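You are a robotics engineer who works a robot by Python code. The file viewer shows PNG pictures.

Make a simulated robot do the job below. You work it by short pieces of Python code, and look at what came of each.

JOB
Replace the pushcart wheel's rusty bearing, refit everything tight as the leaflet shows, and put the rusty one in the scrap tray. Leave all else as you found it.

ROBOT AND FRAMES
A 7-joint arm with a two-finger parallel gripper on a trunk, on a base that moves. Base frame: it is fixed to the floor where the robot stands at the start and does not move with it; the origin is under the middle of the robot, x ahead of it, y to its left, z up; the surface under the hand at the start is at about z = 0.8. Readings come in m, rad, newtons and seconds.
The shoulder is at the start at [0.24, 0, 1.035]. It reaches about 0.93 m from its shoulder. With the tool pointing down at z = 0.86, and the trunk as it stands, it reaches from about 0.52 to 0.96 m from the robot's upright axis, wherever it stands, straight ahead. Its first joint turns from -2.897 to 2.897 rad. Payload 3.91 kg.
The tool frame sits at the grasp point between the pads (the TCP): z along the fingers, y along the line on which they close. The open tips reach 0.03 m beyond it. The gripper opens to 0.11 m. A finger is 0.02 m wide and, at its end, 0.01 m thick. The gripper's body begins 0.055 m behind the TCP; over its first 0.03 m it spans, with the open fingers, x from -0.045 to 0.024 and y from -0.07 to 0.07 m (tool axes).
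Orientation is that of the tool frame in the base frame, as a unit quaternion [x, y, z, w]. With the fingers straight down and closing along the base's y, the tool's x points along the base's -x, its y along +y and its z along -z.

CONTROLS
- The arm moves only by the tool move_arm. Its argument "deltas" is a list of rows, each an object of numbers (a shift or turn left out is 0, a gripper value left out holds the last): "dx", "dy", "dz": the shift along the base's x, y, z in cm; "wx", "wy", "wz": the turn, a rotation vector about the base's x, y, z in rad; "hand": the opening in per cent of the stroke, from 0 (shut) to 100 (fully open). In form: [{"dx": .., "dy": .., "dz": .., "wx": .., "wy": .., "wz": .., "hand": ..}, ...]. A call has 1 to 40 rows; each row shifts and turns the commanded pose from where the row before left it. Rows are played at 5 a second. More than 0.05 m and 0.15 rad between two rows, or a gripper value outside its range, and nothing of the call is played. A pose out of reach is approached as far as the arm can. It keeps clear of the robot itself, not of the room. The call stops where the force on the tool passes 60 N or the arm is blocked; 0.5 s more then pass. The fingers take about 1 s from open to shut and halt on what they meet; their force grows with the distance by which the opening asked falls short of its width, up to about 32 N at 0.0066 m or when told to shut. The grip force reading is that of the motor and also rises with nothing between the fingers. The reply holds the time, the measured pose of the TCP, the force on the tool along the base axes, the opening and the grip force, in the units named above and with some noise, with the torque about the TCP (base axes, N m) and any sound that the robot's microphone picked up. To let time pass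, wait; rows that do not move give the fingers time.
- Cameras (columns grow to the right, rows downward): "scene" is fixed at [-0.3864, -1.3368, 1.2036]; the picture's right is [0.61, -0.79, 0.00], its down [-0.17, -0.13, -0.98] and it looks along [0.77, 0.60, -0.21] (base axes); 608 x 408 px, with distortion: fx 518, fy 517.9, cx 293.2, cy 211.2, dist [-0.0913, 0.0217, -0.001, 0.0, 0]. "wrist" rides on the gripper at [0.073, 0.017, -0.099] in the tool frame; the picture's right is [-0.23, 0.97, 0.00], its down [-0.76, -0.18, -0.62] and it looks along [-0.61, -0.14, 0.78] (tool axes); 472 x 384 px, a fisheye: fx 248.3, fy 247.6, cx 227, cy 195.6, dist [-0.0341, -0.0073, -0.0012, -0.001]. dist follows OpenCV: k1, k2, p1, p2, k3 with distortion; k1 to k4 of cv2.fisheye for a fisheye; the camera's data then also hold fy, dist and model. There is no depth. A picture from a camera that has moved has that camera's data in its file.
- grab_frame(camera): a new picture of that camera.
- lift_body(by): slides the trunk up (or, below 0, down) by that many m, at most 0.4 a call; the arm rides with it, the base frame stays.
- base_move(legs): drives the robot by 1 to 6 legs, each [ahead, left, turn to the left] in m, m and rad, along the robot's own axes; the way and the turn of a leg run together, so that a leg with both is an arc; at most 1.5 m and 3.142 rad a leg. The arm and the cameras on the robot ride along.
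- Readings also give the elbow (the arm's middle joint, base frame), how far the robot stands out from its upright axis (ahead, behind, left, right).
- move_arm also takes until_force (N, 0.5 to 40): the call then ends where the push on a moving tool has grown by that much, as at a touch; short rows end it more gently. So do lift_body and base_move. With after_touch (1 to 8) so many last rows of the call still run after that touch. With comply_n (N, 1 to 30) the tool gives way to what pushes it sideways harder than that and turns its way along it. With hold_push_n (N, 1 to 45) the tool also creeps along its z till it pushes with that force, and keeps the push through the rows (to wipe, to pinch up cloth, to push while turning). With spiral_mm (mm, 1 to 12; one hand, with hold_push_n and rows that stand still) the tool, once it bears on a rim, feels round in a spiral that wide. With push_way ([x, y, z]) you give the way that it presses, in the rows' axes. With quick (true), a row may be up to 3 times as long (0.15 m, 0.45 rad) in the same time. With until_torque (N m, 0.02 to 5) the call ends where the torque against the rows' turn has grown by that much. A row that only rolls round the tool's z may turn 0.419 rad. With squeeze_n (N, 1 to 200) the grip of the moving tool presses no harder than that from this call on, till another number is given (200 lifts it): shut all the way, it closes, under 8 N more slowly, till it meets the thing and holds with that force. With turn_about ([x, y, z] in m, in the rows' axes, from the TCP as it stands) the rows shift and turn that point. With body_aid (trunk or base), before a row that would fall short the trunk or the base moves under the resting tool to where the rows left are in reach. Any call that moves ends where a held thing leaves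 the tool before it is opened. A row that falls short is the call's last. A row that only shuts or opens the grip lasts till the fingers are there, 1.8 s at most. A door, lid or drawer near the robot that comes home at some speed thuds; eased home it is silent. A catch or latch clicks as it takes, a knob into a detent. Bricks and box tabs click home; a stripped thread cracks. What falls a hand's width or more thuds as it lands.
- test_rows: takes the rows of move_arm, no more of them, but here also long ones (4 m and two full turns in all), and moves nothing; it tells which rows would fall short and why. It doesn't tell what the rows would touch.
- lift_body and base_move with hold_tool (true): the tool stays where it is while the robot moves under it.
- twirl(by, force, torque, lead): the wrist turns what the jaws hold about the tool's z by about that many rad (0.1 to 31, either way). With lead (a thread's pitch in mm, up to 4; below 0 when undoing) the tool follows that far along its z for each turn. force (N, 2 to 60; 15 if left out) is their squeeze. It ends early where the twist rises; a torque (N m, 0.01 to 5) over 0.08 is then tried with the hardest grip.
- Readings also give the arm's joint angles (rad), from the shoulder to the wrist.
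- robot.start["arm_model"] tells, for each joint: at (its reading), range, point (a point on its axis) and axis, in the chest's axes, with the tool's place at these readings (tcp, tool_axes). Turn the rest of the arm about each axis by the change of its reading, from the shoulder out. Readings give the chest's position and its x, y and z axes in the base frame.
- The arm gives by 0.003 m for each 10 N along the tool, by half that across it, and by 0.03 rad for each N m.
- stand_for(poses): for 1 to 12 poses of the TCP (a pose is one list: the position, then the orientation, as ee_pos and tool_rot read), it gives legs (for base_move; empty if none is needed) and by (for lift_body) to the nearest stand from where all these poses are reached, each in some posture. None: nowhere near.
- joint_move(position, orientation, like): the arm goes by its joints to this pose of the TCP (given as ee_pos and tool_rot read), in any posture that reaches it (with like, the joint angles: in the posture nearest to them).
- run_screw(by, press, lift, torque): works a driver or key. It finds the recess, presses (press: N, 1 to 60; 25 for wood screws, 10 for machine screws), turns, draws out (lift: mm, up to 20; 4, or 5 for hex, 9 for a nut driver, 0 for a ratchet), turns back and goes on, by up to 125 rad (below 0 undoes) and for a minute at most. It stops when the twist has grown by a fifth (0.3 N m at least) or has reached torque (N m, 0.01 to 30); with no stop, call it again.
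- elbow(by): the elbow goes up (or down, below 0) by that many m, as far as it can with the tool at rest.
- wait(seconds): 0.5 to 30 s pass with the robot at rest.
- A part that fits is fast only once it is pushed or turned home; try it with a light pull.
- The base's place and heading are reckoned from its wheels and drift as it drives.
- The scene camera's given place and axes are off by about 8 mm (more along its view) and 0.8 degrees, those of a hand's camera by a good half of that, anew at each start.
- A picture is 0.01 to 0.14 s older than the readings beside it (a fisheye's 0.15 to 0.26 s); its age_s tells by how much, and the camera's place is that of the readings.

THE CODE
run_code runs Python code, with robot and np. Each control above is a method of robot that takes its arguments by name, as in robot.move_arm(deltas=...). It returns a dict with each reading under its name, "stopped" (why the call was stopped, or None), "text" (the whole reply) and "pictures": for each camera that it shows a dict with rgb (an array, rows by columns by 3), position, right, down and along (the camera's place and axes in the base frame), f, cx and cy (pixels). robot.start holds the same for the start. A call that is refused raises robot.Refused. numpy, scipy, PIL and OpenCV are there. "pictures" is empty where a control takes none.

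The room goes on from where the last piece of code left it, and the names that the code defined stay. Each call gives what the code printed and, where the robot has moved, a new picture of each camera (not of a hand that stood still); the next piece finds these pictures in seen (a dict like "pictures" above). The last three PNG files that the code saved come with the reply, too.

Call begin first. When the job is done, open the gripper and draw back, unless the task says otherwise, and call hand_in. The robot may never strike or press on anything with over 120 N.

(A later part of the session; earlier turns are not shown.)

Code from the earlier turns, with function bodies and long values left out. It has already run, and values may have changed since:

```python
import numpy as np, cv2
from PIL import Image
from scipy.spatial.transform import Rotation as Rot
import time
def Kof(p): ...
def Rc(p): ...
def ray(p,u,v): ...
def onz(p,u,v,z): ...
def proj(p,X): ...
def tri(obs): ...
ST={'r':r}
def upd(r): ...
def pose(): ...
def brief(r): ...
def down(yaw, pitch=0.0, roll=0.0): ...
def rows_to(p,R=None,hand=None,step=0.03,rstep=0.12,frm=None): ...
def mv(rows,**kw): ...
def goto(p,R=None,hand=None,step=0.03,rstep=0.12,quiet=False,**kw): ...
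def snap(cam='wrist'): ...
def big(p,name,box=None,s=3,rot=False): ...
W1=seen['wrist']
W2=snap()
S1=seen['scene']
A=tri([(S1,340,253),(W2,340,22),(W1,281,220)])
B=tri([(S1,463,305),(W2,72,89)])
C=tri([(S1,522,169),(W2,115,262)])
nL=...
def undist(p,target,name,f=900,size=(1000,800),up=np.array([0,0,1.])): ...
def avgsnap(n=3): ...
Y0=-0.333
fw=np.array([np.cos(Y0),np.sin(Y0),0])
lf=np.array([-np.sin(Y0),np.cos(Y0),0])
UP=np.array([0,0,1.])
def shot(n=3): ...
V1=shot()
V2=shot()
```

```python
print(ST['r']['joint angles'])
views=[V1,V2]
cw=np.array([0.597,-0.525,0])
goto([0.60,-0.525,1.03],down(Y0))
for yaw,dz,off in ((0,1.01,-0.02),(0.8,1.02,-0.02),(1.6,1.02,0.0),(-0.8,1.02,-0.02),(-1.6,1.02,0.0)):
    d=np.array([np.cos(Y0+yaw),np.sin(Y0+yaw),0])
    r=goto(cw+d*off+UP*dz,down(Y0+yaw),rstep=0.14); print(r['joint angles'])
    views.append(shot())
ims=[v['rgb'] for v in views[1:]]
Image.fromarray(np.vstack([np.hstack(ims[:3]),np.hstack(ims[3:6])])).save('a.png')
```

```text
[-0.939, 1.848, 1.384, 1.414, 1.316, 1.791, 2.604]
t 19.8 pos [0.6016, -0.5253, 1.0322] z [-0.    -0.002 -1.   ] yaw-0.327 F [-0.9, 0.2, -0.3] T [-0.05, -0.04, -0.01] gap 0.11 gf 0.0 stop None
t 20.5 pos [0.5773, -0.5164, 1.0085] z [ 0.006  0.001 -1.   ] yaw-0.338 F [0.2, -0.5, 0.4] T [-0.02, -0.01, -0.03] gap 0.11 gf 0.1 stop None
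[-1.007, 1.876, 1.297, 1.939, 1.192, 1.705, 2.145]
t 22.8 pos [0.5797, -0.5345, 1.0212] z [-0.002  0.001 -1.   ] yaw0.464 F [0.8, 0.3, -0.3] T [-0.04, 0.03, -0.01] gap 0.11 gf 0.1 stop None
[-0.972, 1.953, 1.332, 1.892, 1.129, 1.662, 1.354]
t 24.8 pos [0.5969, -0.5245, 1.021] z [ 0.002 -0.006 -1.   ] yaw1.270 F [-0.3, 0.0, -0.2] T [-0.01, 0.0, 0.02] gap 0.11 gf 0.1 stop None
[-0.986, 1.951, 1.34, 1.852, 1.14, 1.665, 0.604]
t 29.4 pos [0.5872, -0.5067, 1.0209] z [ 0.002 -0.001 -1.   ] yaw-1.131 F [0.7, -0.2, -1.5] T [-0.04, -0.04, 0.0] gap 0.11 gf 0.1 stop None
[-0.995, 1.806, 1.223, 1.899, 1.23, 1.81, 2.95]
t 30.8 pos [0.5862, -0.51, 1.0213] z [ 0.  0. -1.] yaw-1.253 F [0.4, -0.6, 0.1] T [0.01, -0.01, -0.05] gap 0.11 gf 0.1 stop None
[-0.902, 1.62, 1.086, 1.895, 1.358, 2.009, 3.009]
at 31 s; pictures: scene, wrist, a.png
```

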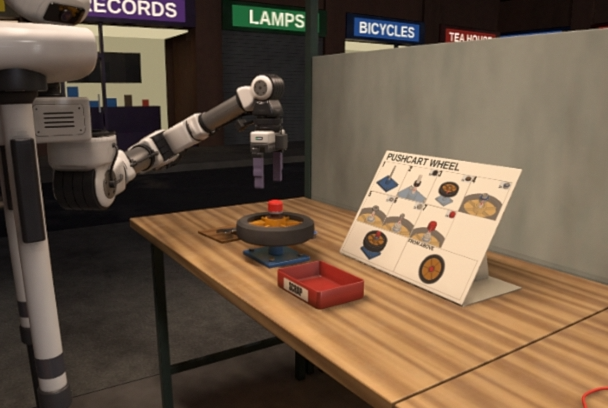

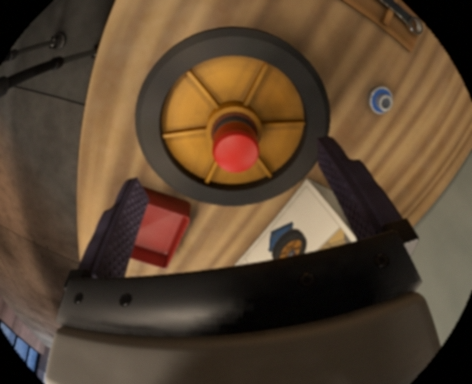

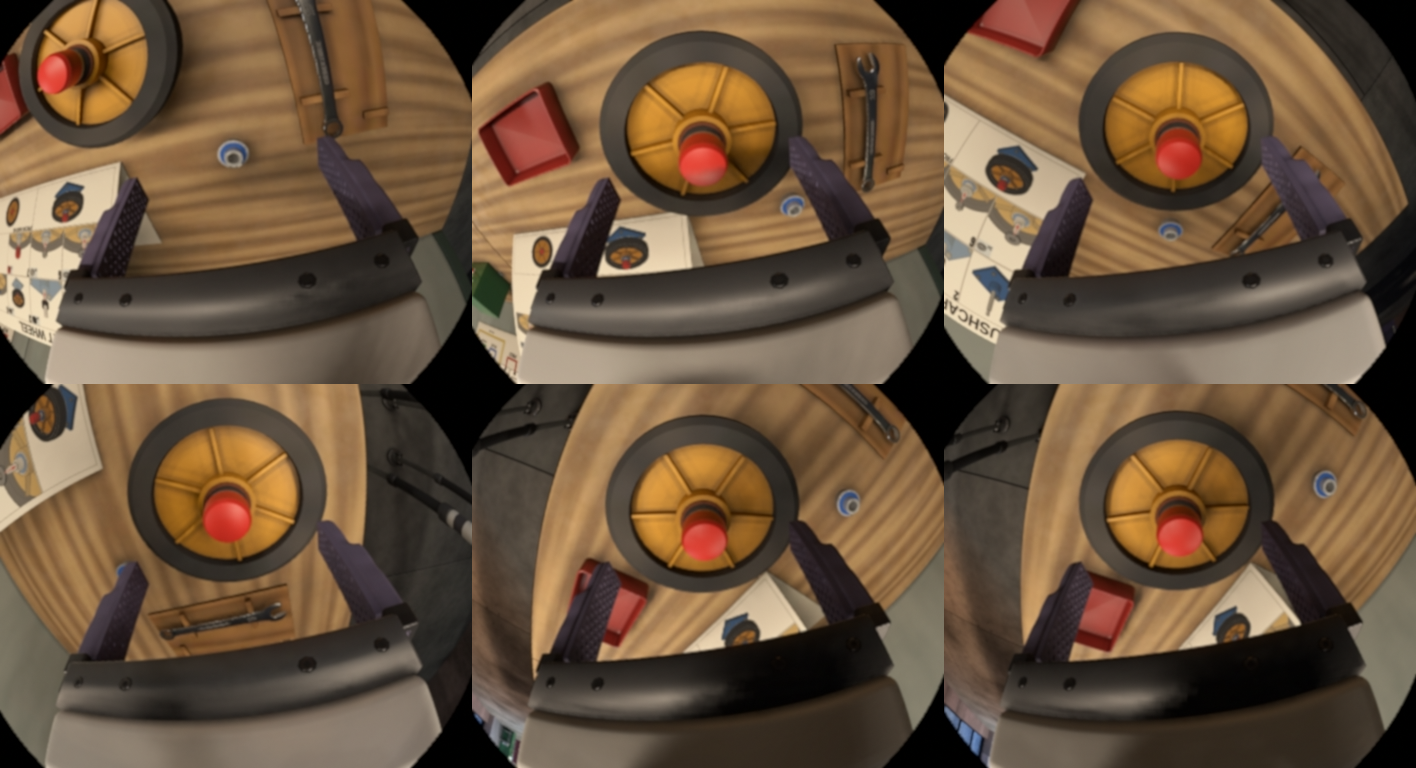

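```python
r=goto([0.597,-0.525,1.03],down(Y0+0.3),rstep=0.14)
r=goto([0.597,-0.525,1.03],down(Y0+1.6),rstep=0.14)
for yaw,dz,off in ((2.4,1.02,-0.02),(3.14,1.02,0.0),(3.9,1.02,-0.02),(4.7,1.02,-0.0)):
    d=np.array([np.cos(Y0+yaw),np.sin(Y0+yaw),0])
    r=goto(cw+d*off+UP*dz,down(Y0+yaw),rstep=0.14); print(r['joint angles'])
    views.append(shot())
ims=[v['rgb'] for v in views[-4:]]
Image.fromarray(np.vstack([np.hstack(ims[:2]),np.hstack(ims[2:4])])).save('a.png')
for v in views:
    R=Rot.from_quat(v['q']).as_matrix()
    print(R.T@(v['position']-v['ee']),R.T@v['along'],R.T@v['right'])
```

```text
t 33.4 pos [0.5979, -0.5258, 1.0284] z [ 0.002  0.002 -1.   ] yaw-0.038 F [-0.7, 0.7, 0.0] T [0.03, 0.02, -0.02] gap 0.11 gf 0.1 stop None
t 35.8 pos [0.5974, -0.5238, 1.0307] z [ 0.  0. -1.] yaw1.267 F [0.3, 0.4, 0.6] T [0.0, 0.0, 0.01] gap 0.11 gf 0.1 stop None
t 37.6 pos [0.6067, -0.5436, 1.0214] z [-0.002  0.001 -1.   ] yaw2.071 F [0.5, 0.3, 0.2] T [-0.02, -0.01, 0.0] gap 0.11 gf 0.1 stop None
[-0.92, 1.962, 1.375, 1.792, 1.145, 1.663, -0.199]
t 39.9 pos [0.5963, -0.525, 1.0193] z [ 0. -0. -1.] yaw2.810 F [0.5, -0.1, 0.6] T [-0.06, 0.02, 0.01] gap 0.11 gf 0.1 stop None
[-0.979, 1.937, 1.34, 1.854, 1.154, 1.676, -0.944]
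t 41.9 pos [0.6145, -0.5175, 1.0187] z [-0.002 -0.    -1.   ] yaw-2.716 F [0.1, 0.3, 0.6] T [0.0, 0.0, -0.01] gap 0.11 gf 0.2 stop None
[-0.988, 1.977, 1.389, 1.803, 1.131, 1.641, -1.628]
t 44.1 pos [0.5969, -0.5242, 1.0205] z [ 0.004  0.005 -1.   ] yaw-1.912 F [-0.8, 0.0, -0.2] T [0.02, -0.01, 0.0] gap 0.11 gf 0.1 stop None
[-0.988, 1.984, 1.367, 1.848, 1.124, 1.644, -2.485]
[ 0.0752  0.0145 -0.0989] [-0.607  -0.1422  0.7819] [-0.2273  0.9738  0.0005]
[ 0.073   0.0155 -0.1004] [-0.6068 -0.1401  0.7824] [-0.2263  0.9741 -0.0012]
[ 0.0723  0.0163 -0.0991] [-0.6071 -0.1403  0.7821] [-0.2266  0.974  -0.0012]
[ 0.0732  0.0175 -0.0996] [-0.6077 -0.1436  0.7812] [-0.2273  0.9739  0.0023]
[ 0.0742  0.0177 -0.0998] [-0.6053 -0.1435  0.783 ] [-0.2272  0.9739  0.0029]
[ 0.0724  0.0169 -0.1001] [-0.6071 -0.1411  0.782 ] [-0.2265  0.974  -0.0001]
[ 0.072   0.0168 -0.099 ] [-0.6096 -0.139   0.7805] [-0.2287  0.9735 -0.0052]
[ 0.0736  0.0176 -0.0974] [-0.6074 -0.14    0.7819] [-0.226   0.9741 -0.0011]
[ 0.0732  0.0178 -0.0988] [-0.6069 -0.1406  0.7822] [-0.2271  0.9738 -0.0011]
[ 0.0716  0.0167 -0.1   ] [-0.6049 -0.14    0.7838] [-0.2267  0.9739 -0.001 ]
[ 0.0722  0.0172 -0.0997] [-0.6066 -0.1401  0.7825] [-0.2271  0.9738 -0.0017]
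at 45 s; pictures: scene, wrist, a.png
```

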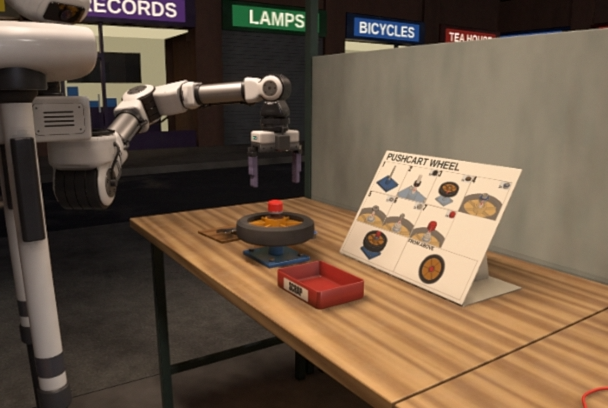

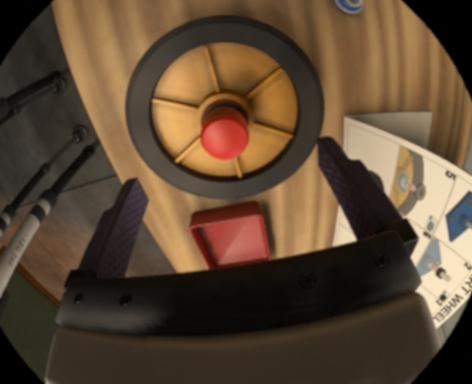

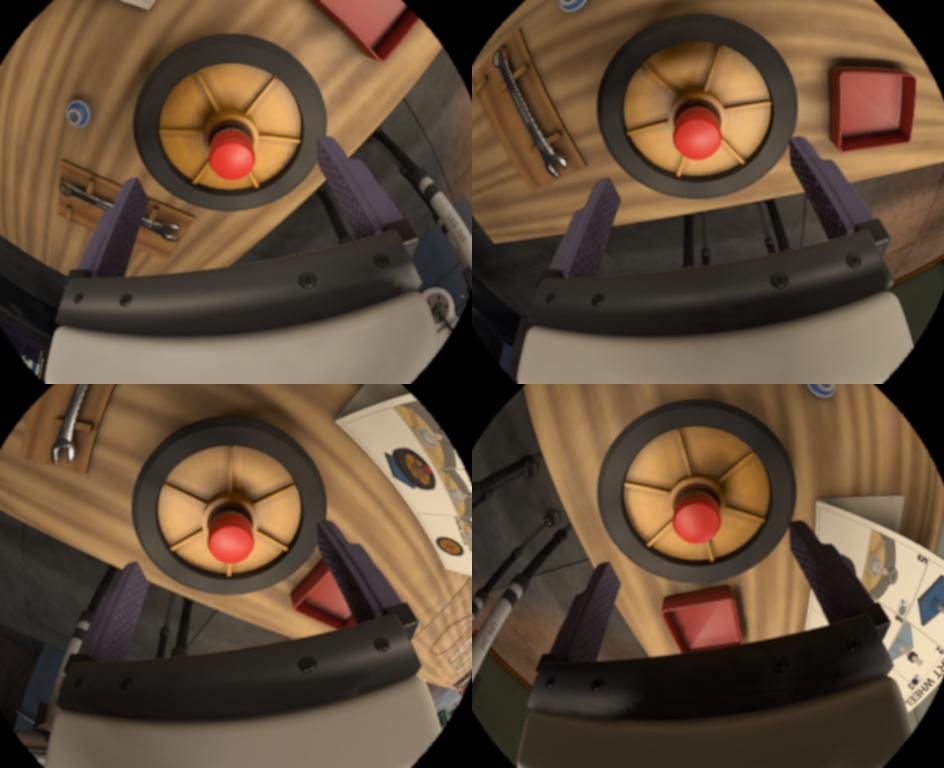

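```python
g=robot.grab_frame(camera='wrist'); print(g.keys()); print(g['text'])
goto([0.597,-0.525,1.04],down(Y0+2.4),rstep=0.14)
goto([0.597,-0.525,1.04],down(Y0),rstep=0.14)
for pitch,z in((0.5,1.02),(0.9,1.0)):
    print(robot.test_rows(deltas=rows_to(cw-0.04*fw+UP*z,down(Y0,pitch)))['text'])
```

```text
dict_keys(['stopped', 'text', 'taken', 'pictures'])
taken
t 48.3 pos [0.5967, -0.5253, 1.04] z [ 0.003  0.001 -1.   ] yaw2.067 F [1.0, -0.5, -0.2] T [0.01, 0.0, 0.02] gap 0.11 gf 0.0 stop None
t 52.3 pos [0.5966, -0.5248, 1.0403] z [ 0.  0. -1.] yaw-0.338 F [0.1, -0.8, -0.2] T [0.02, -0.01, -0.01] gap 0.11 gf 0.1 stop None
every row is in reach
every row is in reach
at 52 s; pictures: scene, wrist
```

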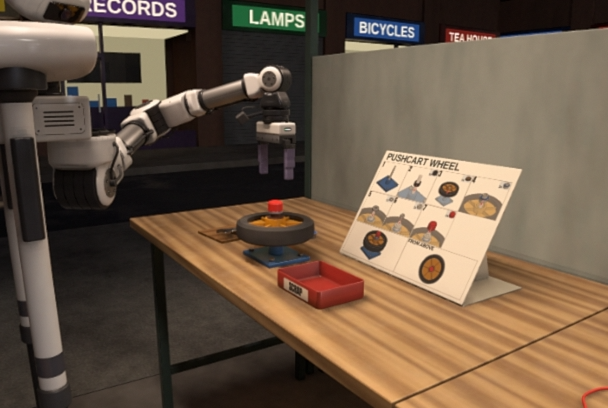

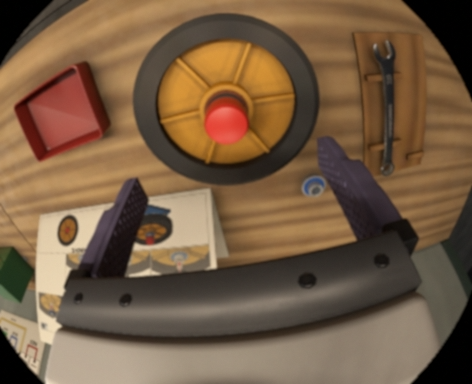

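```python
r=goto(cw-0.02*fw+UP*1.01,down(Y0,0.45)); print(r['joint angles'],r['elbow'])
Va=shot(6); undist(Va,[0.597,-0.525,0.93],'a.png',f=1300)
r=goto(cw-0.02*fw+UP*0.99,down(Y0,0.85)); print(r['joint angles'],r['elbow'])
Vb=shot(6); undist(Vb,[0.597,-0.525,0.93],'b.png',f=1300)
views+=[Va,Vb]
print([snap()['position'] for i in range(4)])
```

```text
t 53.5 pos [0.577, -0.5187, 1.0105] z [ 0.415 -0.141 -0.899] yaw-0.331 F [0.5, -0.1, -0.6] T [0.0, 0.01, 0.0] gap 0.11 gf 0.0 stop None
[-1.136, 1.796, 1.189, 2.238, 1.571, 1.541, 1.986] [0.4402, -0.1377, 1.1283]
t 55.2 pos [0.5796, -0.5188, 0.9904] z [ 0.709 -0.245 -0.661] yaw-0.330 F [-0.1, -0.3, 0.6] T [0.01, -0.03, -0.01] gap 0.11 gf 0.0 stop None
[-1.241, 1.73, 1.285, 2.499, 2.068, 1.388, 1.785] [0.4189, -0.1098, 1.1037]
[array([ 0.4683, -0.4635,  1.0036]), array([ 0.4683, -0.4635,  1.0036]), array([ 0.4683, -0.4635,  1.0036]), array([ 0.4683, -0.4635,  1.0036])]
at 56 s; pictures: scene, wrist, a.png, b.png
```

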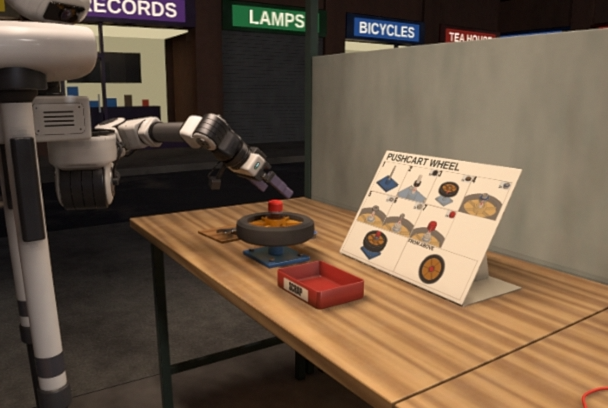

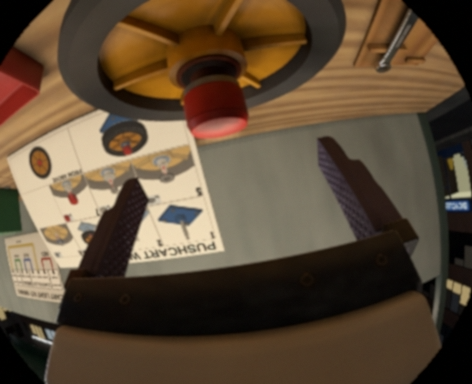

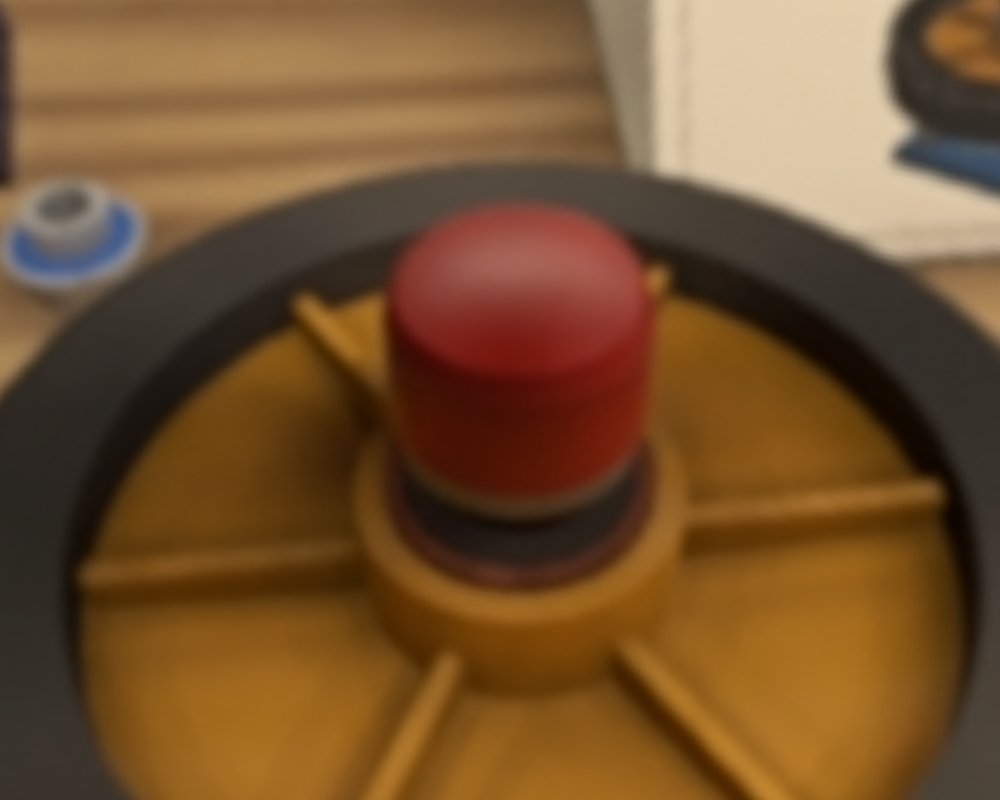

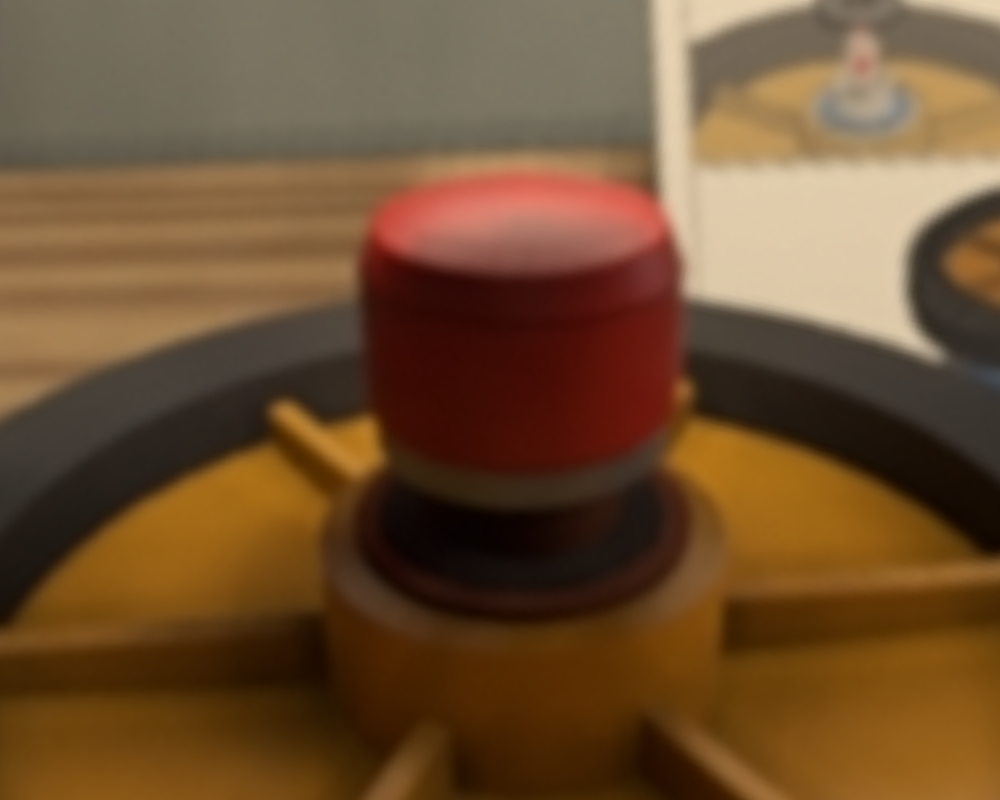

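```python
P=[];E=[]
for i in range(8):
    r=upd(robot.wait(seconds=0.5)); p=snap(); P.append(np.r_[p['position'],p['along'],p['right']]); E.append(np.r_[r['ee_pos'],r['tool_rot'],r['joint angles']])
print(np.array(P));print(np.array(E))
```

```text
[[ 0.4684 -0.4635  1.0036  0.887  -0.4573 -0.0634  0.4612  0.8711  0.1685]
 [ 0.4683 -0.4635  1.0036  0.887  -0.4573 -0.0635  0.4612  0.8711  0.1686]
 [ 0.4683 -0.4635  1.0036  0.887  -0.4573 -0.0635  0.4612  0.8711  0.1685]
 [ 0.4683 -0.4635  1.0036  0.887  -0.4573 -0.0635  0.4612  0.8711  0.1685]
 [ 0.4683 -0.4635  1.0036  0.887  -0.4573 -0.0635  0.4612  0.8711  0.1685]
 [ 0.4683 -0.4635  1.0036  0.887  -0.4573 -0.0635  0.4612  0.8711  0.1685]
 [ 0.4683 -0.4635  1.0036  0.887  -0.4573 -0.0635  0.4612  0.8711  0.1685]
 [ 0.4683 -0.4635  1.0036  0.887  -0.4573 -0.0635  0.4612  0.8711  0.1685]]
[[ 0.5798 -0.5188  0.9904  0.151   0.899  -0.07    0.405  -1.241   1.73    1.285   2.498   2.066   1.388   1.787 ]
 [ 0.5798 -0.5188  0.9904  0.15    0.899  -0.069   0.405  -1.241   1.73    1.285   2.498   2.066   1.388   1.787 ]
 [ 0.5798 -0.5188  0.9904  0.151   0.899  -0.07    0.405  -1.241   1.73    1.285   2.498   2.066   1.388   1.787 ]
 [ 0.5798 -0.5188  0.9904  0.151   0.899  -0.07    0.405  -1.241   1.73    1.285   2.498   2.066   1.388   1.787 ]
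 [ 0.5798 -0.5188  0.9904  0.15    0.899  -0.069   0.405  -1.241   1.73    1.285   2.498   2.066   1.388   1.787 ]
 [ 0.5798 -0.5188  0.9904  0.151   0.899  -0.07    0.405  -1.241   1.73    1.285   2.498   2.066   1.388   1.787 ]
 [ 0.5798 -0.5188  0.9904  0.15    0.899  -0.069   0.405  -1.241   1.73    1.285   2.498   2.066   1.388   1.787 ]
 [ 0.5798 -0.5188  0.9904  0.151   0.899  -0.07    0.405  -1.241   1.73    1.285   2.498   2.066   1.388   1.787 ]]
at 60 s; pictures: scene, wrist
```

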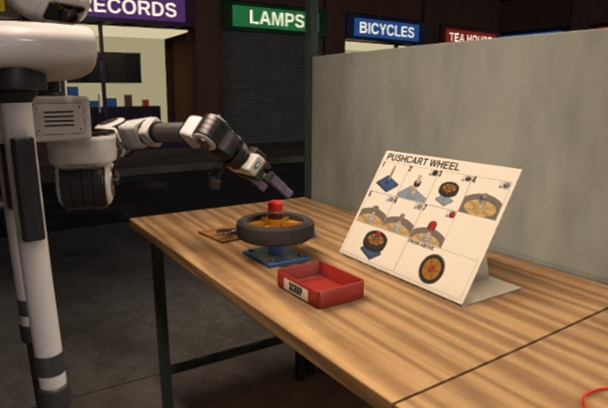

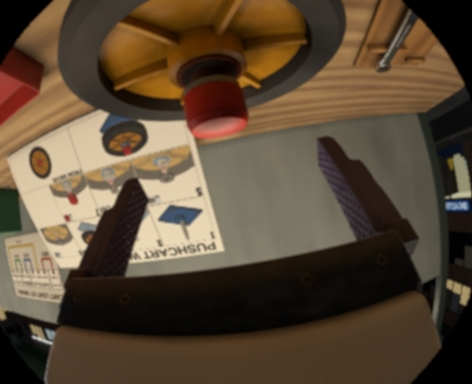

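```python
from scipy.optimize import least_squares
from scipy.ndimage import map_coordinates, gaussian_filter
CAMT=np.array([0.073,0.017,-0.0993])
Rs=[Rot.from_quat(v['q']).as_matrix().T@Rc(v) for v in views]
CAMR=Rot.from_matrix(np.array(Rs)).mean().as_matrix()
def corr(p,c):
    q=dict(p);R=Rc(p)
    q['position']=np.array(p['position'])+R@c[:3]
    R2=R@Rot.from_rotvec(c[3:6]).as_matrix()
    q['right'],q['down'],q['along']=R2[:,0],R2[:,1],R2[:,2]
    return q
def fromee(p):
    q=dict(p);R=Rot.from_quat(p['q']).as_matrix()
    q['position']=p['ee']+R@CAMT;R2=R@CAMR
    q['right'],q['down'],q['along']=R2[:,0],R2[:,1],R2[:,2]
    return q
def circ(c,ang): return np.stack([c[0]+c[3]*np.cos(ang),c[1]+c[3]*np.sin(ang),np.full(len(ang),c[2])],1)
def drawc(p,cs,name,box=None,s=3,lines=()):
    im=Image.fromarray(p['rgb']); box=box or (0,0,im.width,im.height)
    im=np.array(im.crop(box).resize(((box[2]-box[0])*s,(box[3]-box[1])*s),Image.BICUBIC))
    for c in cs:
        uv=(proj(p,circ(c,np.linspace(0,2*np.pi,60)))+0.5-np.array(box[:2]))*s-0.5
        for a in uv: cv2.circle(im,tuple(np.round(a).astype(int).tolist()),1,(0,255,0),-1)
    for L in lines:
        uv=(proj(p,L)+0.5-np.array(box[:2]))*s-0.5
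        cv2.polylines(im,[np.round(uv).astype(np.int32)],False,(0,255,255),1)
    if name: Image.fromarray(im).save(name)
    return im
print(tri([(views[0],229,118),(views[1],52,75),(views[2],231,163),(views[3],235,158),(views[4],227,135),(views[8],225,136)]))
cs=[[0.596,-0.525,0.951,0.017],[0.596,-0.525,0.905,0.092],[0.596,-0.525,0.91,0.068],[0.596,-0.525,0.915,0.024]]
ims=[drawc(views[i],cs,None,box=(110,0,350,230),s=2) for i in (0,2,4,8,11,12)]
Image.fromarray(np.vstack([np.hstack(ims[:3]),np.hstack(ims[3:6])])).save('a.png')
```

```text
(array([ 0.5971, -0.5257,  0.9529]), [array([2.5, 0.3]), array([-0.9, -5.5]), array([-0.2,  2.6]), array([-1.5,  0.3]), array([-0.5, -0.6]), array([ 0.8, -2.6])])
at 60 s; pictures: a.png
```

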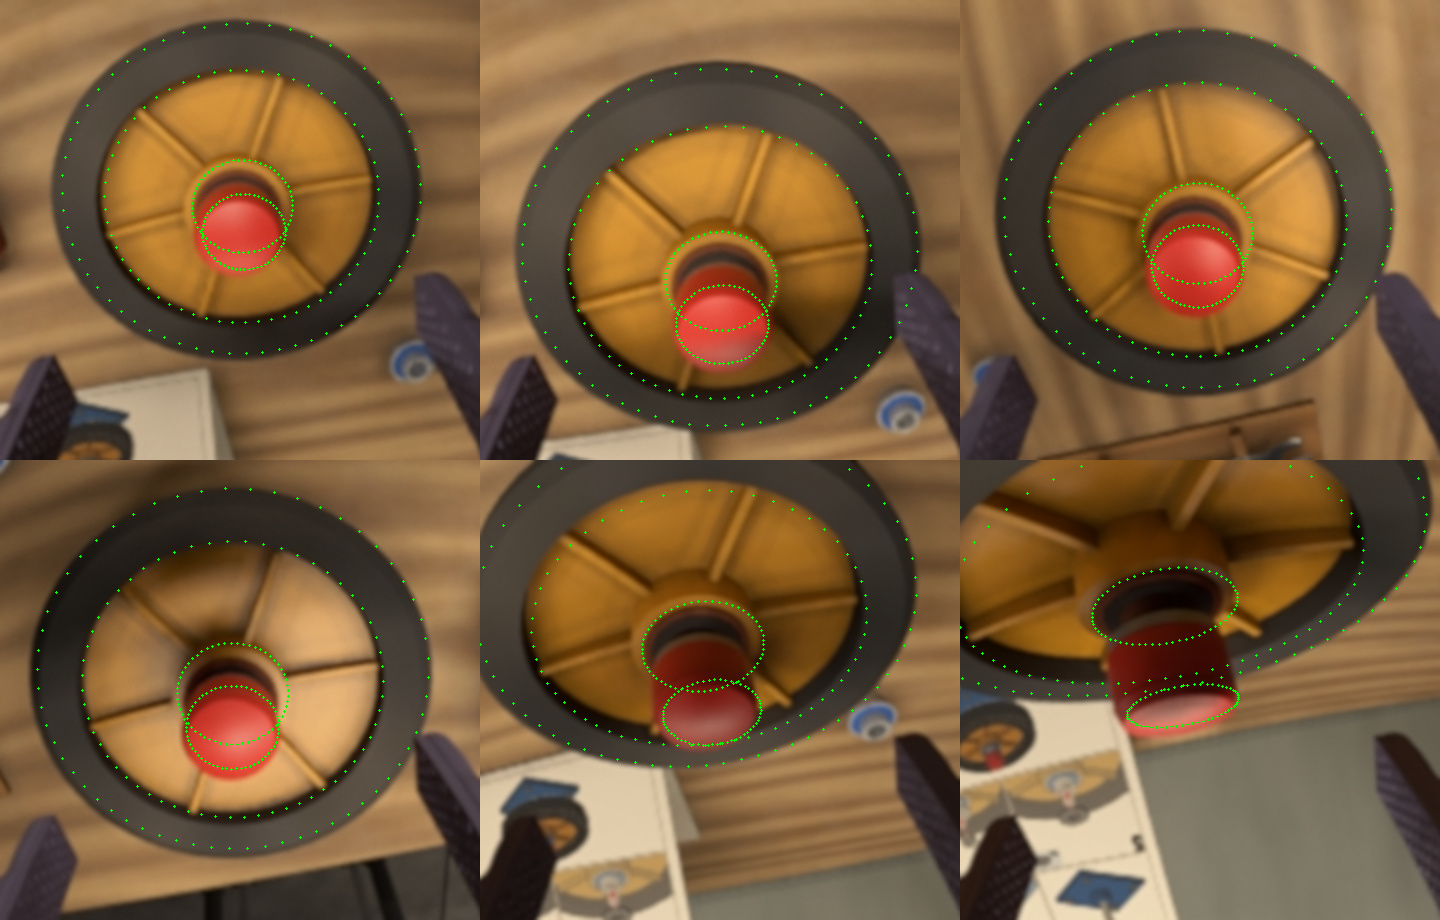

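```python
def chan(p,kind):
    a=p['rgb'].astype(float)
    if kind=='R': return a[...,0]
    if kind=='B': return a[...,2]
    if kind=='L': return a.mean(2)
    if kind=='red': return 100*(a[...,0]-a[...,1]*1.3)/(a.sum(2)/3+15)
    if kind=='blue': return a[...,2]-a[...,0]
    if kind=='warm': return a[...,0]-a[...,2]
# mask of the gripper (open)
MASK=np.ones((384,472),np.uint8)
cv2.fillPoly(MASK,[np.array([[40,384],[55,275],[75,262],[100,208],[125,174],[142,173],[153,198],[131,272],[350,236],[313,165],[313,133],[338,133],[372,160],[415,217],[472,300],[472,384]])],0)
def edges(p,c,kind,sign,ang,w=5,thr=4,mask=MASK):
    I=gaussian_filter(chan(p,kind),0.6)
    a=proj(p,circ(c,ang)); t=proj(p,circ(c,ang+0.01))-a; t/=np.linalg.norm(t,axis=1)[:,None]
    n=np.stack([t[:,1],-t[:,0]],1); c2=list(c);c2[3]*=1.02
    n*=np.sign(((proj(p,circ(c2,ang))-a)*n).sum(1))[:,None]
    s=np.arange(-w,w+.01,0.25);out=[]
    for ai,ni,an in zip(a,n,ang):
        q=ai+s[:,None]*ni
        if q[:,0].min()<3 or q[:,0].max()>468 or q[:,1].min()<3 or q[:,1].max()>380: continue
        if np.hypot(*(ai-[227,195.6]))>235: continue
        if mask is not None and mask[q[:,1].astype(int),q[:,0].astype(int)].min()==0: continue
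        v=map_coordinates(I,[q[:,1],q[:,0]],order=3,prefilter=False); g=gaussian_filter(np.gradient(v,0.25),2)*sign
        k=g.argmax()
        if k<2 or k>len(s)-3 or g[k]<thr: continue
        d=0.5*(g[k-1]-g[k+1])/(g[k-1]-2*g[k]+g[k+1])
        out.append(np.r_[ai+(s[k]+d*0.25)*ni,ni,an])
    return np.array(out).reshape(-1,5)
def eres(p,c,E):
    a=proj(p,circ(c,E[:,4])); return ((a-E[:,:2])*E[:,2:4]).sum(1)
ANG=np.linspace(0,2*np.pi,48,endpoint=False)
def farside(p,c,margin=0.0):
    o=np.array(p['position'])[:2]-np.array(c[:2]); return ANG[(o[0]*np.cos(ANG)+o[1]*np.sin(ANG))<c[3]+margin]
def unpack(x):
    ax,ay=x[6:8]
    return {'tyre':[ax,ay,x[8],x[9]],'cap':[ax,ay,x[10],x[11]],'web':[ax,ay,x[12],x[13]],'nb':list(x[14:18]),'inner':[ax,ay,x[18],x[13]]}
def fitall(vs,x0,free=True,its=3):
    nv=len(vs); x=np.r_[x0[:19],np.zeros(nv*6)]
    for it in range(its):
        C=unpack(x);obs=[]
        for i,v in enumerate(vs):
            p=corr(v,x[:6]+x[19+6*i:25+6*i]);w=6 if it==0 else 3
            obs.append((i,'tyre',edges(p,C['tyre'],'R',1,farside(p,C['tyre'],-0.01),w)))
            obs.append((i,'cap',edges(p,C['cap'],'red',-1,farside(p,C['cap'],-0.02),w)))
            f=farside(p,C['web'],-0.04); obs.append((i,'web',edges(p,C['web'],'R',-1,f,w)))
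            nr=np.setdiff1d(ANG,farside(p,C['inner'],0.004)); 
            if len(nr): obs.append((i,'inner',edges(p,C['inner'],'R',-1,nr,w)))
            obs.append((i,'nb',edges(p,C['nb'],'warm',1,ANG[::2],w-1 if it==0 else 2.5)))
        obs=[o for o in obs if len(o[2])>3]
        def f(x):
            C=unpack(x);ps=[corr(v,x[:6]+x[19+6*i:25+6*i]) for i,v in enumerate(vs)]
            res=[eres(ps[i],C[k],E)/0.5 for i,k,E in obs]
            sg=np.array([.0005]*3+[.0015]*3) if free else np.full(6,1e-6)
            res.append((x[19:].reshape(-1,6)/sg).ravel()); res.append(x[:6]/np.array([.004]*3+[.008]*3))
            return np.concatenate(res)
        s=least_squares(f,x,loss='soft_l1',x_scale=1e-3,max_nfev=25);x=s.x
    C=unpack(x);ps=[corr(v,x[:6]+x[19+6*i:25+6*i]) for i,v in enumerate(vs)]
    allr=np.concatenate([eres(ps[i],C[k],E) for i,k,E in obs])
    print('med',np.median(abs(allr)),len(allr),'cost',s.cost);print(x[:6],C)
    return x,obs
x0=np.r_[np.zeros(6),0.597,-0.525,0.905,0.094,0.953,0.0172,0.895,0.067,0.778,-0.499,0.83,0.018,0.91]
print(tri([(views[1],233,153),(views[2],321,205),(views[3],226,231),(views[5],376,118),(views[7],77,113)]))
```

```text
(array([ 0.8019, -0.4816,  0.829 ]), [array([-0.8, -2. ]), array([0.4, 1. ]), array([ 0.9, -1.2]), array([2.7, 1.3]), array([ 0.7, -1.4])])
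at 60 s; pictures: none, as the robot has not moved
```

```python
x0[14:18]=[0.8019,-0.4816,0.827,0.018]
t0=time.time()
xa,oa=fitall(views,x0,True); print(xa[19:].reshape(-1,6)*1000)
xb,ob=fitall([fromee(v) for v in views],x0,True); print(xb[19:].reshape(-1,6)*1000)
print(time.time()-t0)
C=unpack(xa)
ims=[drawc(corr(views[i],xa[:6]),C.values(),None,box=(110,0,350,230),s=2) for i in (0,2,3,8,11,12)]
Image.fromarray(np.vstack([np.hstack(ims[:3]),np.hstack(ims[3:6])])).save('a.png')
```

```text
med 0.17223937525338737 1414 cost 320.59975719183035
[ 0.0004 -0.0032 -0.0005  0.0066 -0.0001  0.0136] {'tyre': [np.float64(0.5959648626082467), np.float64(-0.5250716755275345), np.float64(0.8977883689944409), np.float64(0.09752246188755388)], 'cap': [np.float64(0.5959648626082467), np.float64(-0.5250716755275345), np.float64(0.948764001209734), np.float64(0.017510854057795528)], 'web': [np.float64(0.5959648626082467), np.float64(-0.5250716755275345), np.float64(0.888699247434073), np.float64(0.07177509428023916)], 'nb': [np.float64(0.8082605751193825), np.float64(-0.48236751514968396), np.float64(0.8191842088489942), np.float64(0.019636632438485225)], 'inner': [np.float64(0.5959648626082467), np.float64(-0.5250716755275345), np.float64(0.9014059489652098), np.float64(0.07177509428023916)]}
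[[ 0.6379  0.3534  0.244  -3.9702  0.6518  0.6261]
 [-0.085  -0.0862 -0.4924 -0.3459  0.7271 -0.6233]
 [-0.5744 -1.2287  0.1768 -5.8586 -0.8505 -0.0247]
 [-0.2788 -0.3342 -0.2859 -1.3443 -0.7435 -1.0393]
 [ 0.174   0.296   0.2942  0.8281  0.2358  0.0362]
 [-0.4758  0.1239  0.511  -1.052   0.4199  1.1071]
 [ 0.3937 -0.1186  0.2972 -0.2631 -0.3565 -1.9648]
 [ 0.078   1.351  -0.8312  3.0729 -0.5866  2.899 ]
 [-0.2604  0.563  -0.0967  3.4468 -0.012  -0.1013]
 [-0.0377 -0.0865 -0.3816  2.7372 -0.1138 -0.0483]
 [ 0.3872  0.2516 -0.0444  2.1266 -0.462   0.493 ]
 [ 0.1231 -0.3826 -0.3344 -8.4517  1.8461  0.3676]
 [-0.0463 -0.9263  2.1816  1.2991 -0.192  -0.6858]]
med 0.16815568494478142 1387 cost 325.7948043198297
[ 0.0003 -0.0044  0.0013  0.007   0.0005  0.0129] {'tyre': [np.float64(0.5964941867503992), np.float64(-0.5243456217338062), np.float64(0.8951071876490121), np.float64(0.09763371343528598)], 'cap': [np.float64(0.5964941867503992), np.float64(-0.5243456217338062), np.float64(0.9461730920018763), np.float64(0.017593372158256168)], 'web': [np.float64(0.5964941867503992), np.float64(-0.5243456217338062), np.float64(0.8857476749869669), np.float64(0.07201474365140614)], 'nb': [np.float64(0.8093163245514892), np.float64(-0.4812942260886927), np.float64(0.8158706568958892), np.float64(0.019683704327040703)], 'inner': [np.float64(0.5964941867503992), np.float64(-0.5243456217338062), np.float64(0.9014927524555896), np.float64(0.07201474365140614)]}
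[[-1.2091 -0.7109 -0.2147 -2.0177 -0.8648  0.2215]
 [ 0.0869  0.2948 -1.2663 -0.6718  1.1085 -1.4678]
 [-0.1515 -0.7881  0.8389 -5.214  -0.1178 -0.0665]
 [ 0.2248 -0.0227 -0.2487 -2.646  -1.3811 -1.2244]
 [ 0.0783  0.1263 -0.3528  2.8475 -0.9698 -0.7971]
 [ 0.039   0.3872 -0.0167 -0.9573  1.0255  0.1776]
 [ 1.3763  0.036   0.736  -1.7261  1.2735  0.7214]
 [-0.0517  0.0714  0.5504  3.7893 -0.0691  2.8694]
 [-0.2817  0.0191  0.1893  5.0445  0.142   0.1084]
 [-0.3612  0.3657 -0.5076  4.4082 -0.4485 -0.0053]
 [ 0.9882  0.2773 -0.4056  3.3245  0.1145  0.6633]
 [ 0.1195 -1.4435  0.4676 -5.5366  0.8548 -0.0692]
 [-0.2711 -0.0663  0.1564  1.9463 -0.521  -0.0083]]
19.523717403411865
at 60 s; pictures: a.png
```

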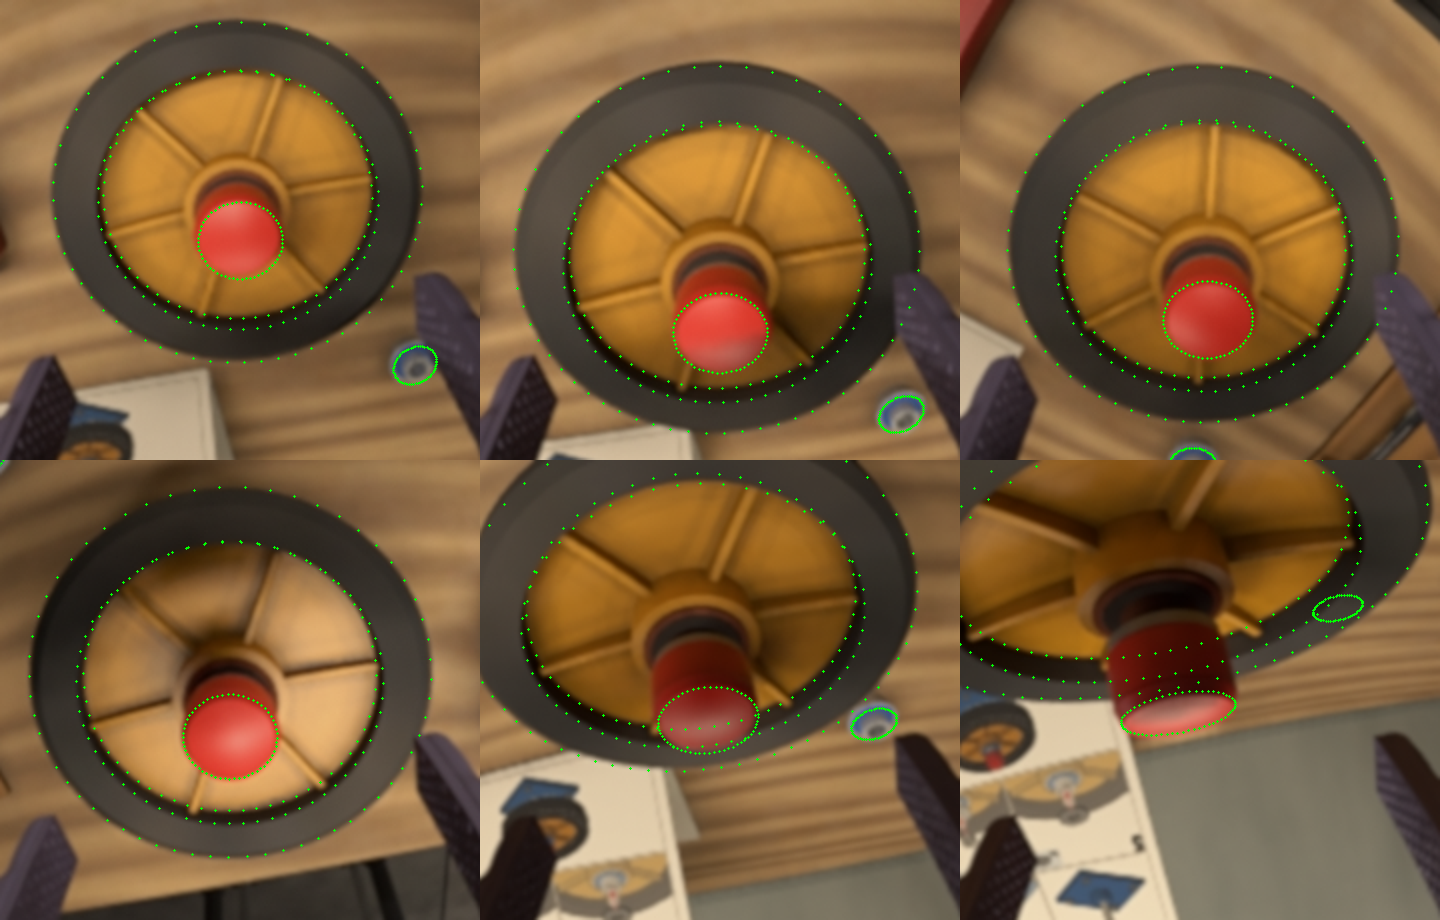

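```python
CC=xa[:6].copy()
AX=np.array([0.5962,-0.5247,0])
def ortho(p,c,z,half=0.1,s=4000,yaw=Y0,name=None,grid=0.0,mask=False):
    # picture up = direction yaw, picture right = to the right of it
    f=np.array([np.cos(yaw),np.sin(yaw),0]);l=np.array([-np.sin(yaw),np.cos(yaw),0])
    hx,hy=(half,half) if np.isscalar(half) else half
    u,v=np.meshgrid(np.arange(int(2*hx*s))/s-hx,np.arange(int(2*hy*s))/s-hy)
    X=np.array([c[0],c[1],z])-u[...,None]*l-v[...,None]*f
    m=proj(p,X.reshape(-1,3)).reshape(u.shape+(2,)).astype(np.float32)
    im=cv2.remap(p['rgb'],m[...,0],m[...,1],cv2.INTER_CUBIC)
    if mask: im=im*cv2.remap(MASK,m[...,0],m[...,1],cv2.INTER_NEAREST)[...,None]
    if grid:
        for k in np.arange(-int(hx/grid),int(hx/grid)+1):
            x=int(round((k*grid+hx)*s))
            if x<im.shape[1]: im[::4 if k else 1,x]=(0,255,0)
        for k in np.arange(-int(hy/grid),int(hy/grid)+1):
            y=int(round((k*grid+hy)*s))
            if y<im.shape[0]: im[y,::4 if k else 1]=(0,255,0)
    if name: Image.fromarray(im).save(name)
    return im
ortho(corr(views[0],CC),AX,0.81,(0.45,0.4),1200,name='a.png',grid=0.05,mask=True)
ortho(corr(views[1],CC),AX,0.81,(0.45,0.4),1200,name='b.png',grid=0.05,mask=True)
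goto(cw+UP*1.03,down(Y0))
```

```text
t 61.8 pos [0.5961, -0.5254, 1.0303] z [ 0.     0.002 -1.   ] yaw-0.336 F [-0.6, 1.0, -0.5] T [0.0, -0.01, -0.02] gap 0.11 gf 0.1 stop None
at 62 s; pictures: scene, wrist, a.png, b.png
```

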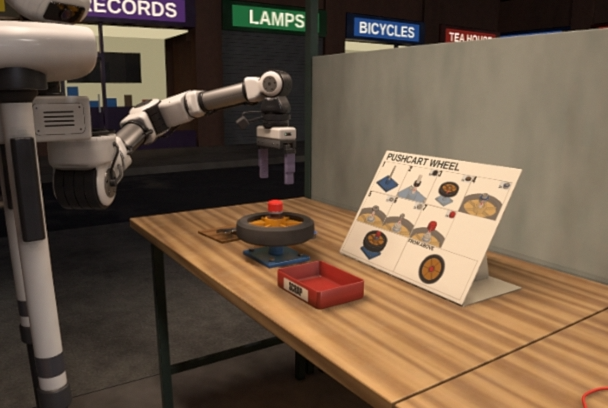

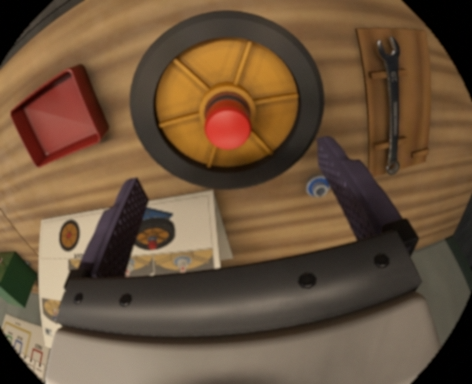

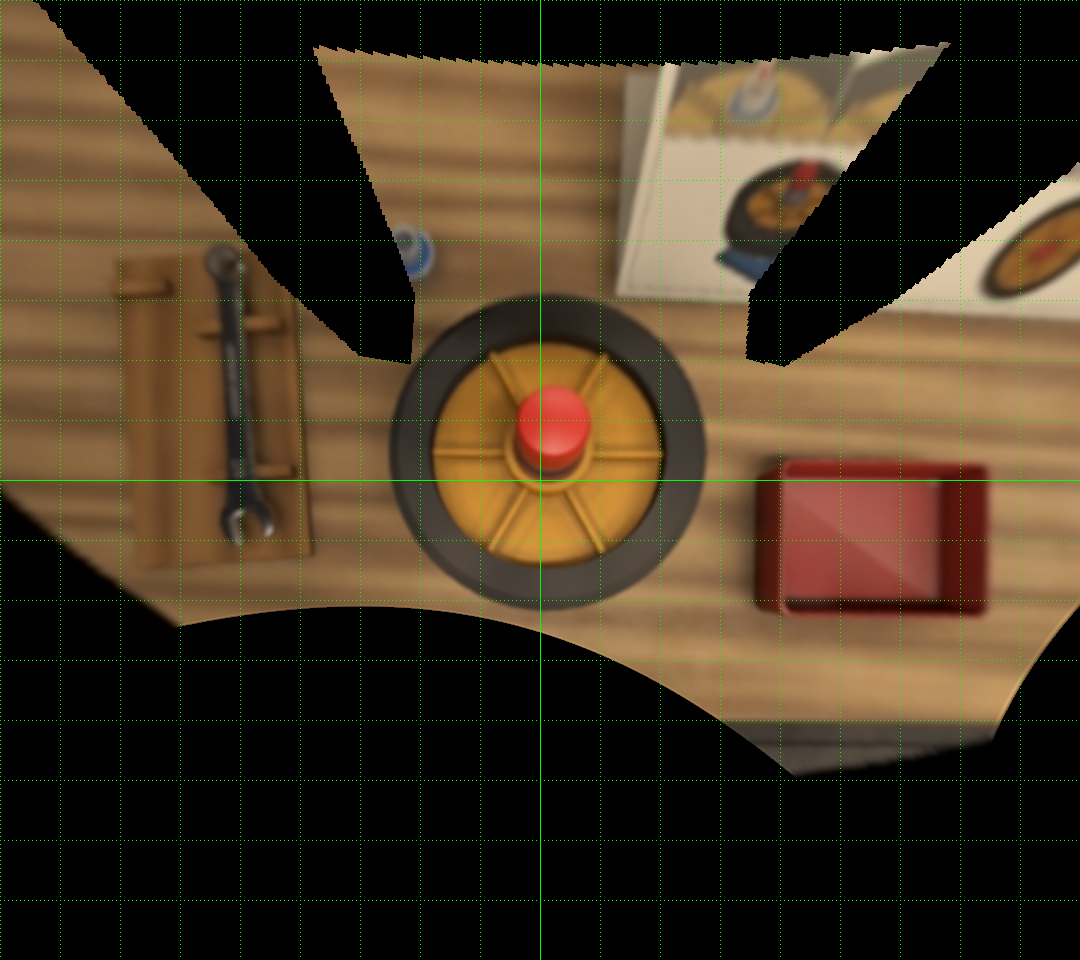

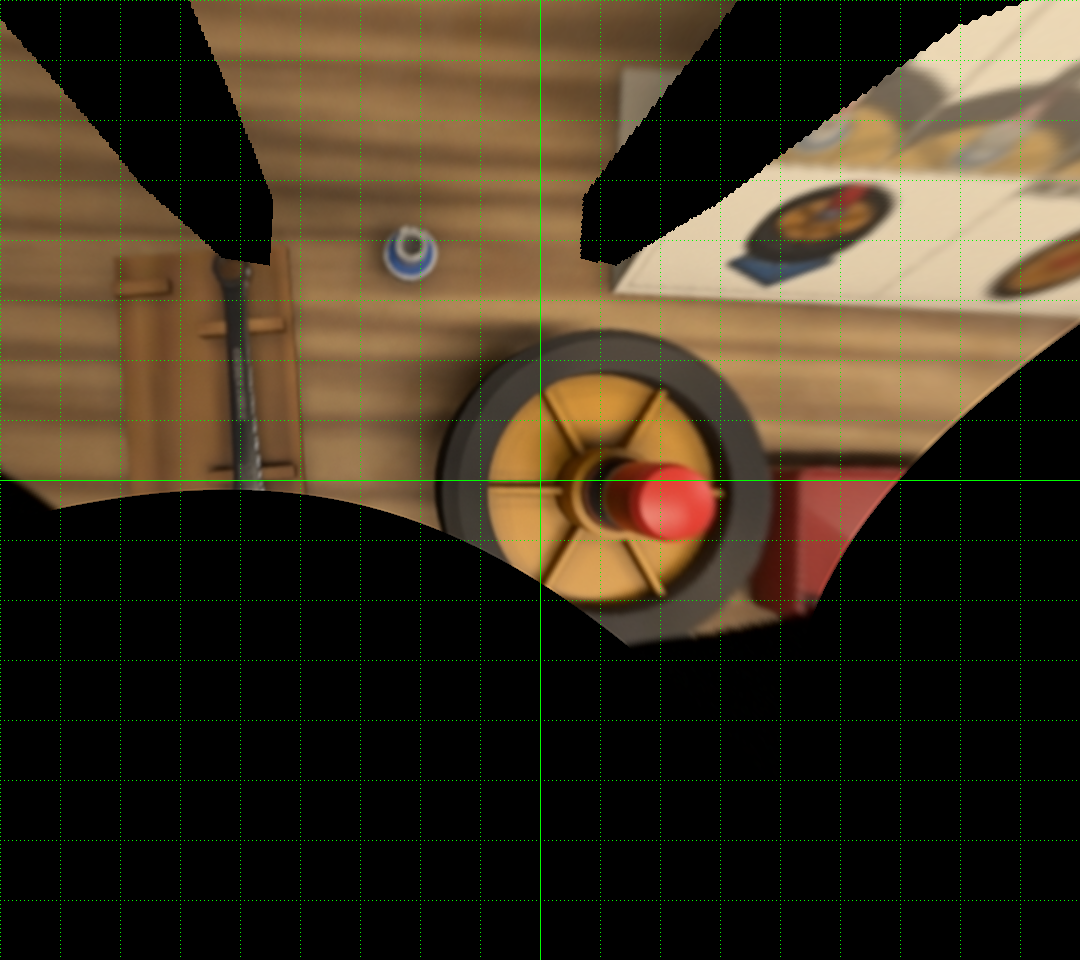

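```python
def T(f,l,z): return AX+f*fw+l*lf+UP*z
def loc(X): d=np.array(X)-AX; return np.array([d@fw,d@lf,d[2]])
def camtcp(p=None):
    p=p or snap(); R=Rc(p)@CAMR.T; return np.array(p['position'])-R@CAMT, Rot.from_matrix(R)
def still(n=3,hand=None,**kw):
    rows=[dict(dx=0.) for i in range(n)]
    if hand is not None: rows[0]['hand']=float(hand)
    return mv(rows,**kw)
def rel(d=(0,0,0),w=(0,0,0),n=None,hand=None,step=0.02,tail=0,**kw):
    d=np.array(d,float);w=np.array(w,float)
    n=n or int(max(1,np.ceil(np.linalg.norm(d)/step-1e-6),np.ceil(np.linalg.norm(w)/0.12)))
    rows=[dict(dx=float(d[0]*100/n),dy=float(d[1]*100/n),dz=float(d[2]*100/n),wx=float(w[0]/n),wy=float(w[1]/n),wz=float(w[2]/n)) for i in range(n)]+[dict(dx=0.) for i in range(tail)]
    if hand is not None: rows[0]['hand']=float(hand)
    return mv(rows,**kw)
r=goto(T(-0.12,0.23,1.03),down(Y0),hand=0); print(r['joint angles'])
r=goto(T(-0.12,0.23,0.865),down(Y0)); print(r['joint angles'])
r=rel([0,0,-0.04],n=20,until_force=3); print(r['text'])
r=upd(robot.wait(seconds=1)); brief(r); print(camtcp()[0])
Vc=shot()
big(Vc,'a.png',box=(130,70,350,290),s=5)
```

```text
t 64.0 pos [0.5595, -0.2679, 1.0296] z [ 0.004  0.001 -1.   ] yaw-0.332 F [0.6, 0.1, -0.4] T [0.01, -0.01, 0.0] gap 0.0002 gf 22.6 stop None
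[-1.634, 1.798, 1.159, 2.016, 1.178, 1.827, 2.658]
t 65.6 pos [0.5581, -0.2682, 0.868] z [ 0.003  0.004 -1.   ] yaw-0.332 F [-0.5, -0.6, -0.2] T [0.0, 0.0, -0.01] gap 0.0002 gf 22.4 stop None
[-1.67, 1.609, 1.48, 2.171, 1.492, 1.625, 2.632]
time_s: 70.2
ee_pos: [0.5569, -0.2674, 0.83]
tool_rot: [0.165, 0.986, 0.002, 0.001]
ft_force: [-0.7, 0.0, 0.3]
ft_torque: [0.02, 0.01, 0.02]
finger_gap: 0.0002
grasp_force: 22.8
joint angles: [-1.677, 1.567, 1.566, 2.185, 1.573, 1.578, 2.63]
elbow: [0.2904, -0.0239, 1.0337]
joints allow a turn about the tool's z of: [0.349, -5.585]
trunk travel left (down, up): [-0.549, 0.134]
robot x, y, heading: [-0.0474, -0.2852, -0.331]
stands out: [0.618, 0.34, 0.426, 0.34]
chest position: [0.0799, -0.3321, 1.0334]
chest axes: [[0.9443, -0.3292, 0.0001], [0.3292, 0.9443, 0.0], [-0.0001, 0.0, 1.0]]
stopped in row 20: the force on the tool changed by as much as was asked; the commanded pose now lies on the row's line, as far along as the tool got
t 71.2 pos [0.5569, -0.2674, 0.83] z [ 0.003  0.004 -1.   ] yaw-0.332 F [0.5, 0.2, 0.3] T [-0.03, 0.0, 0.0] gap 0.0002 gf 22.9 stop None
[ 0.5559 -0.2678  0.8305]
at 72 s; pictures: scene, wrist, a.png
```

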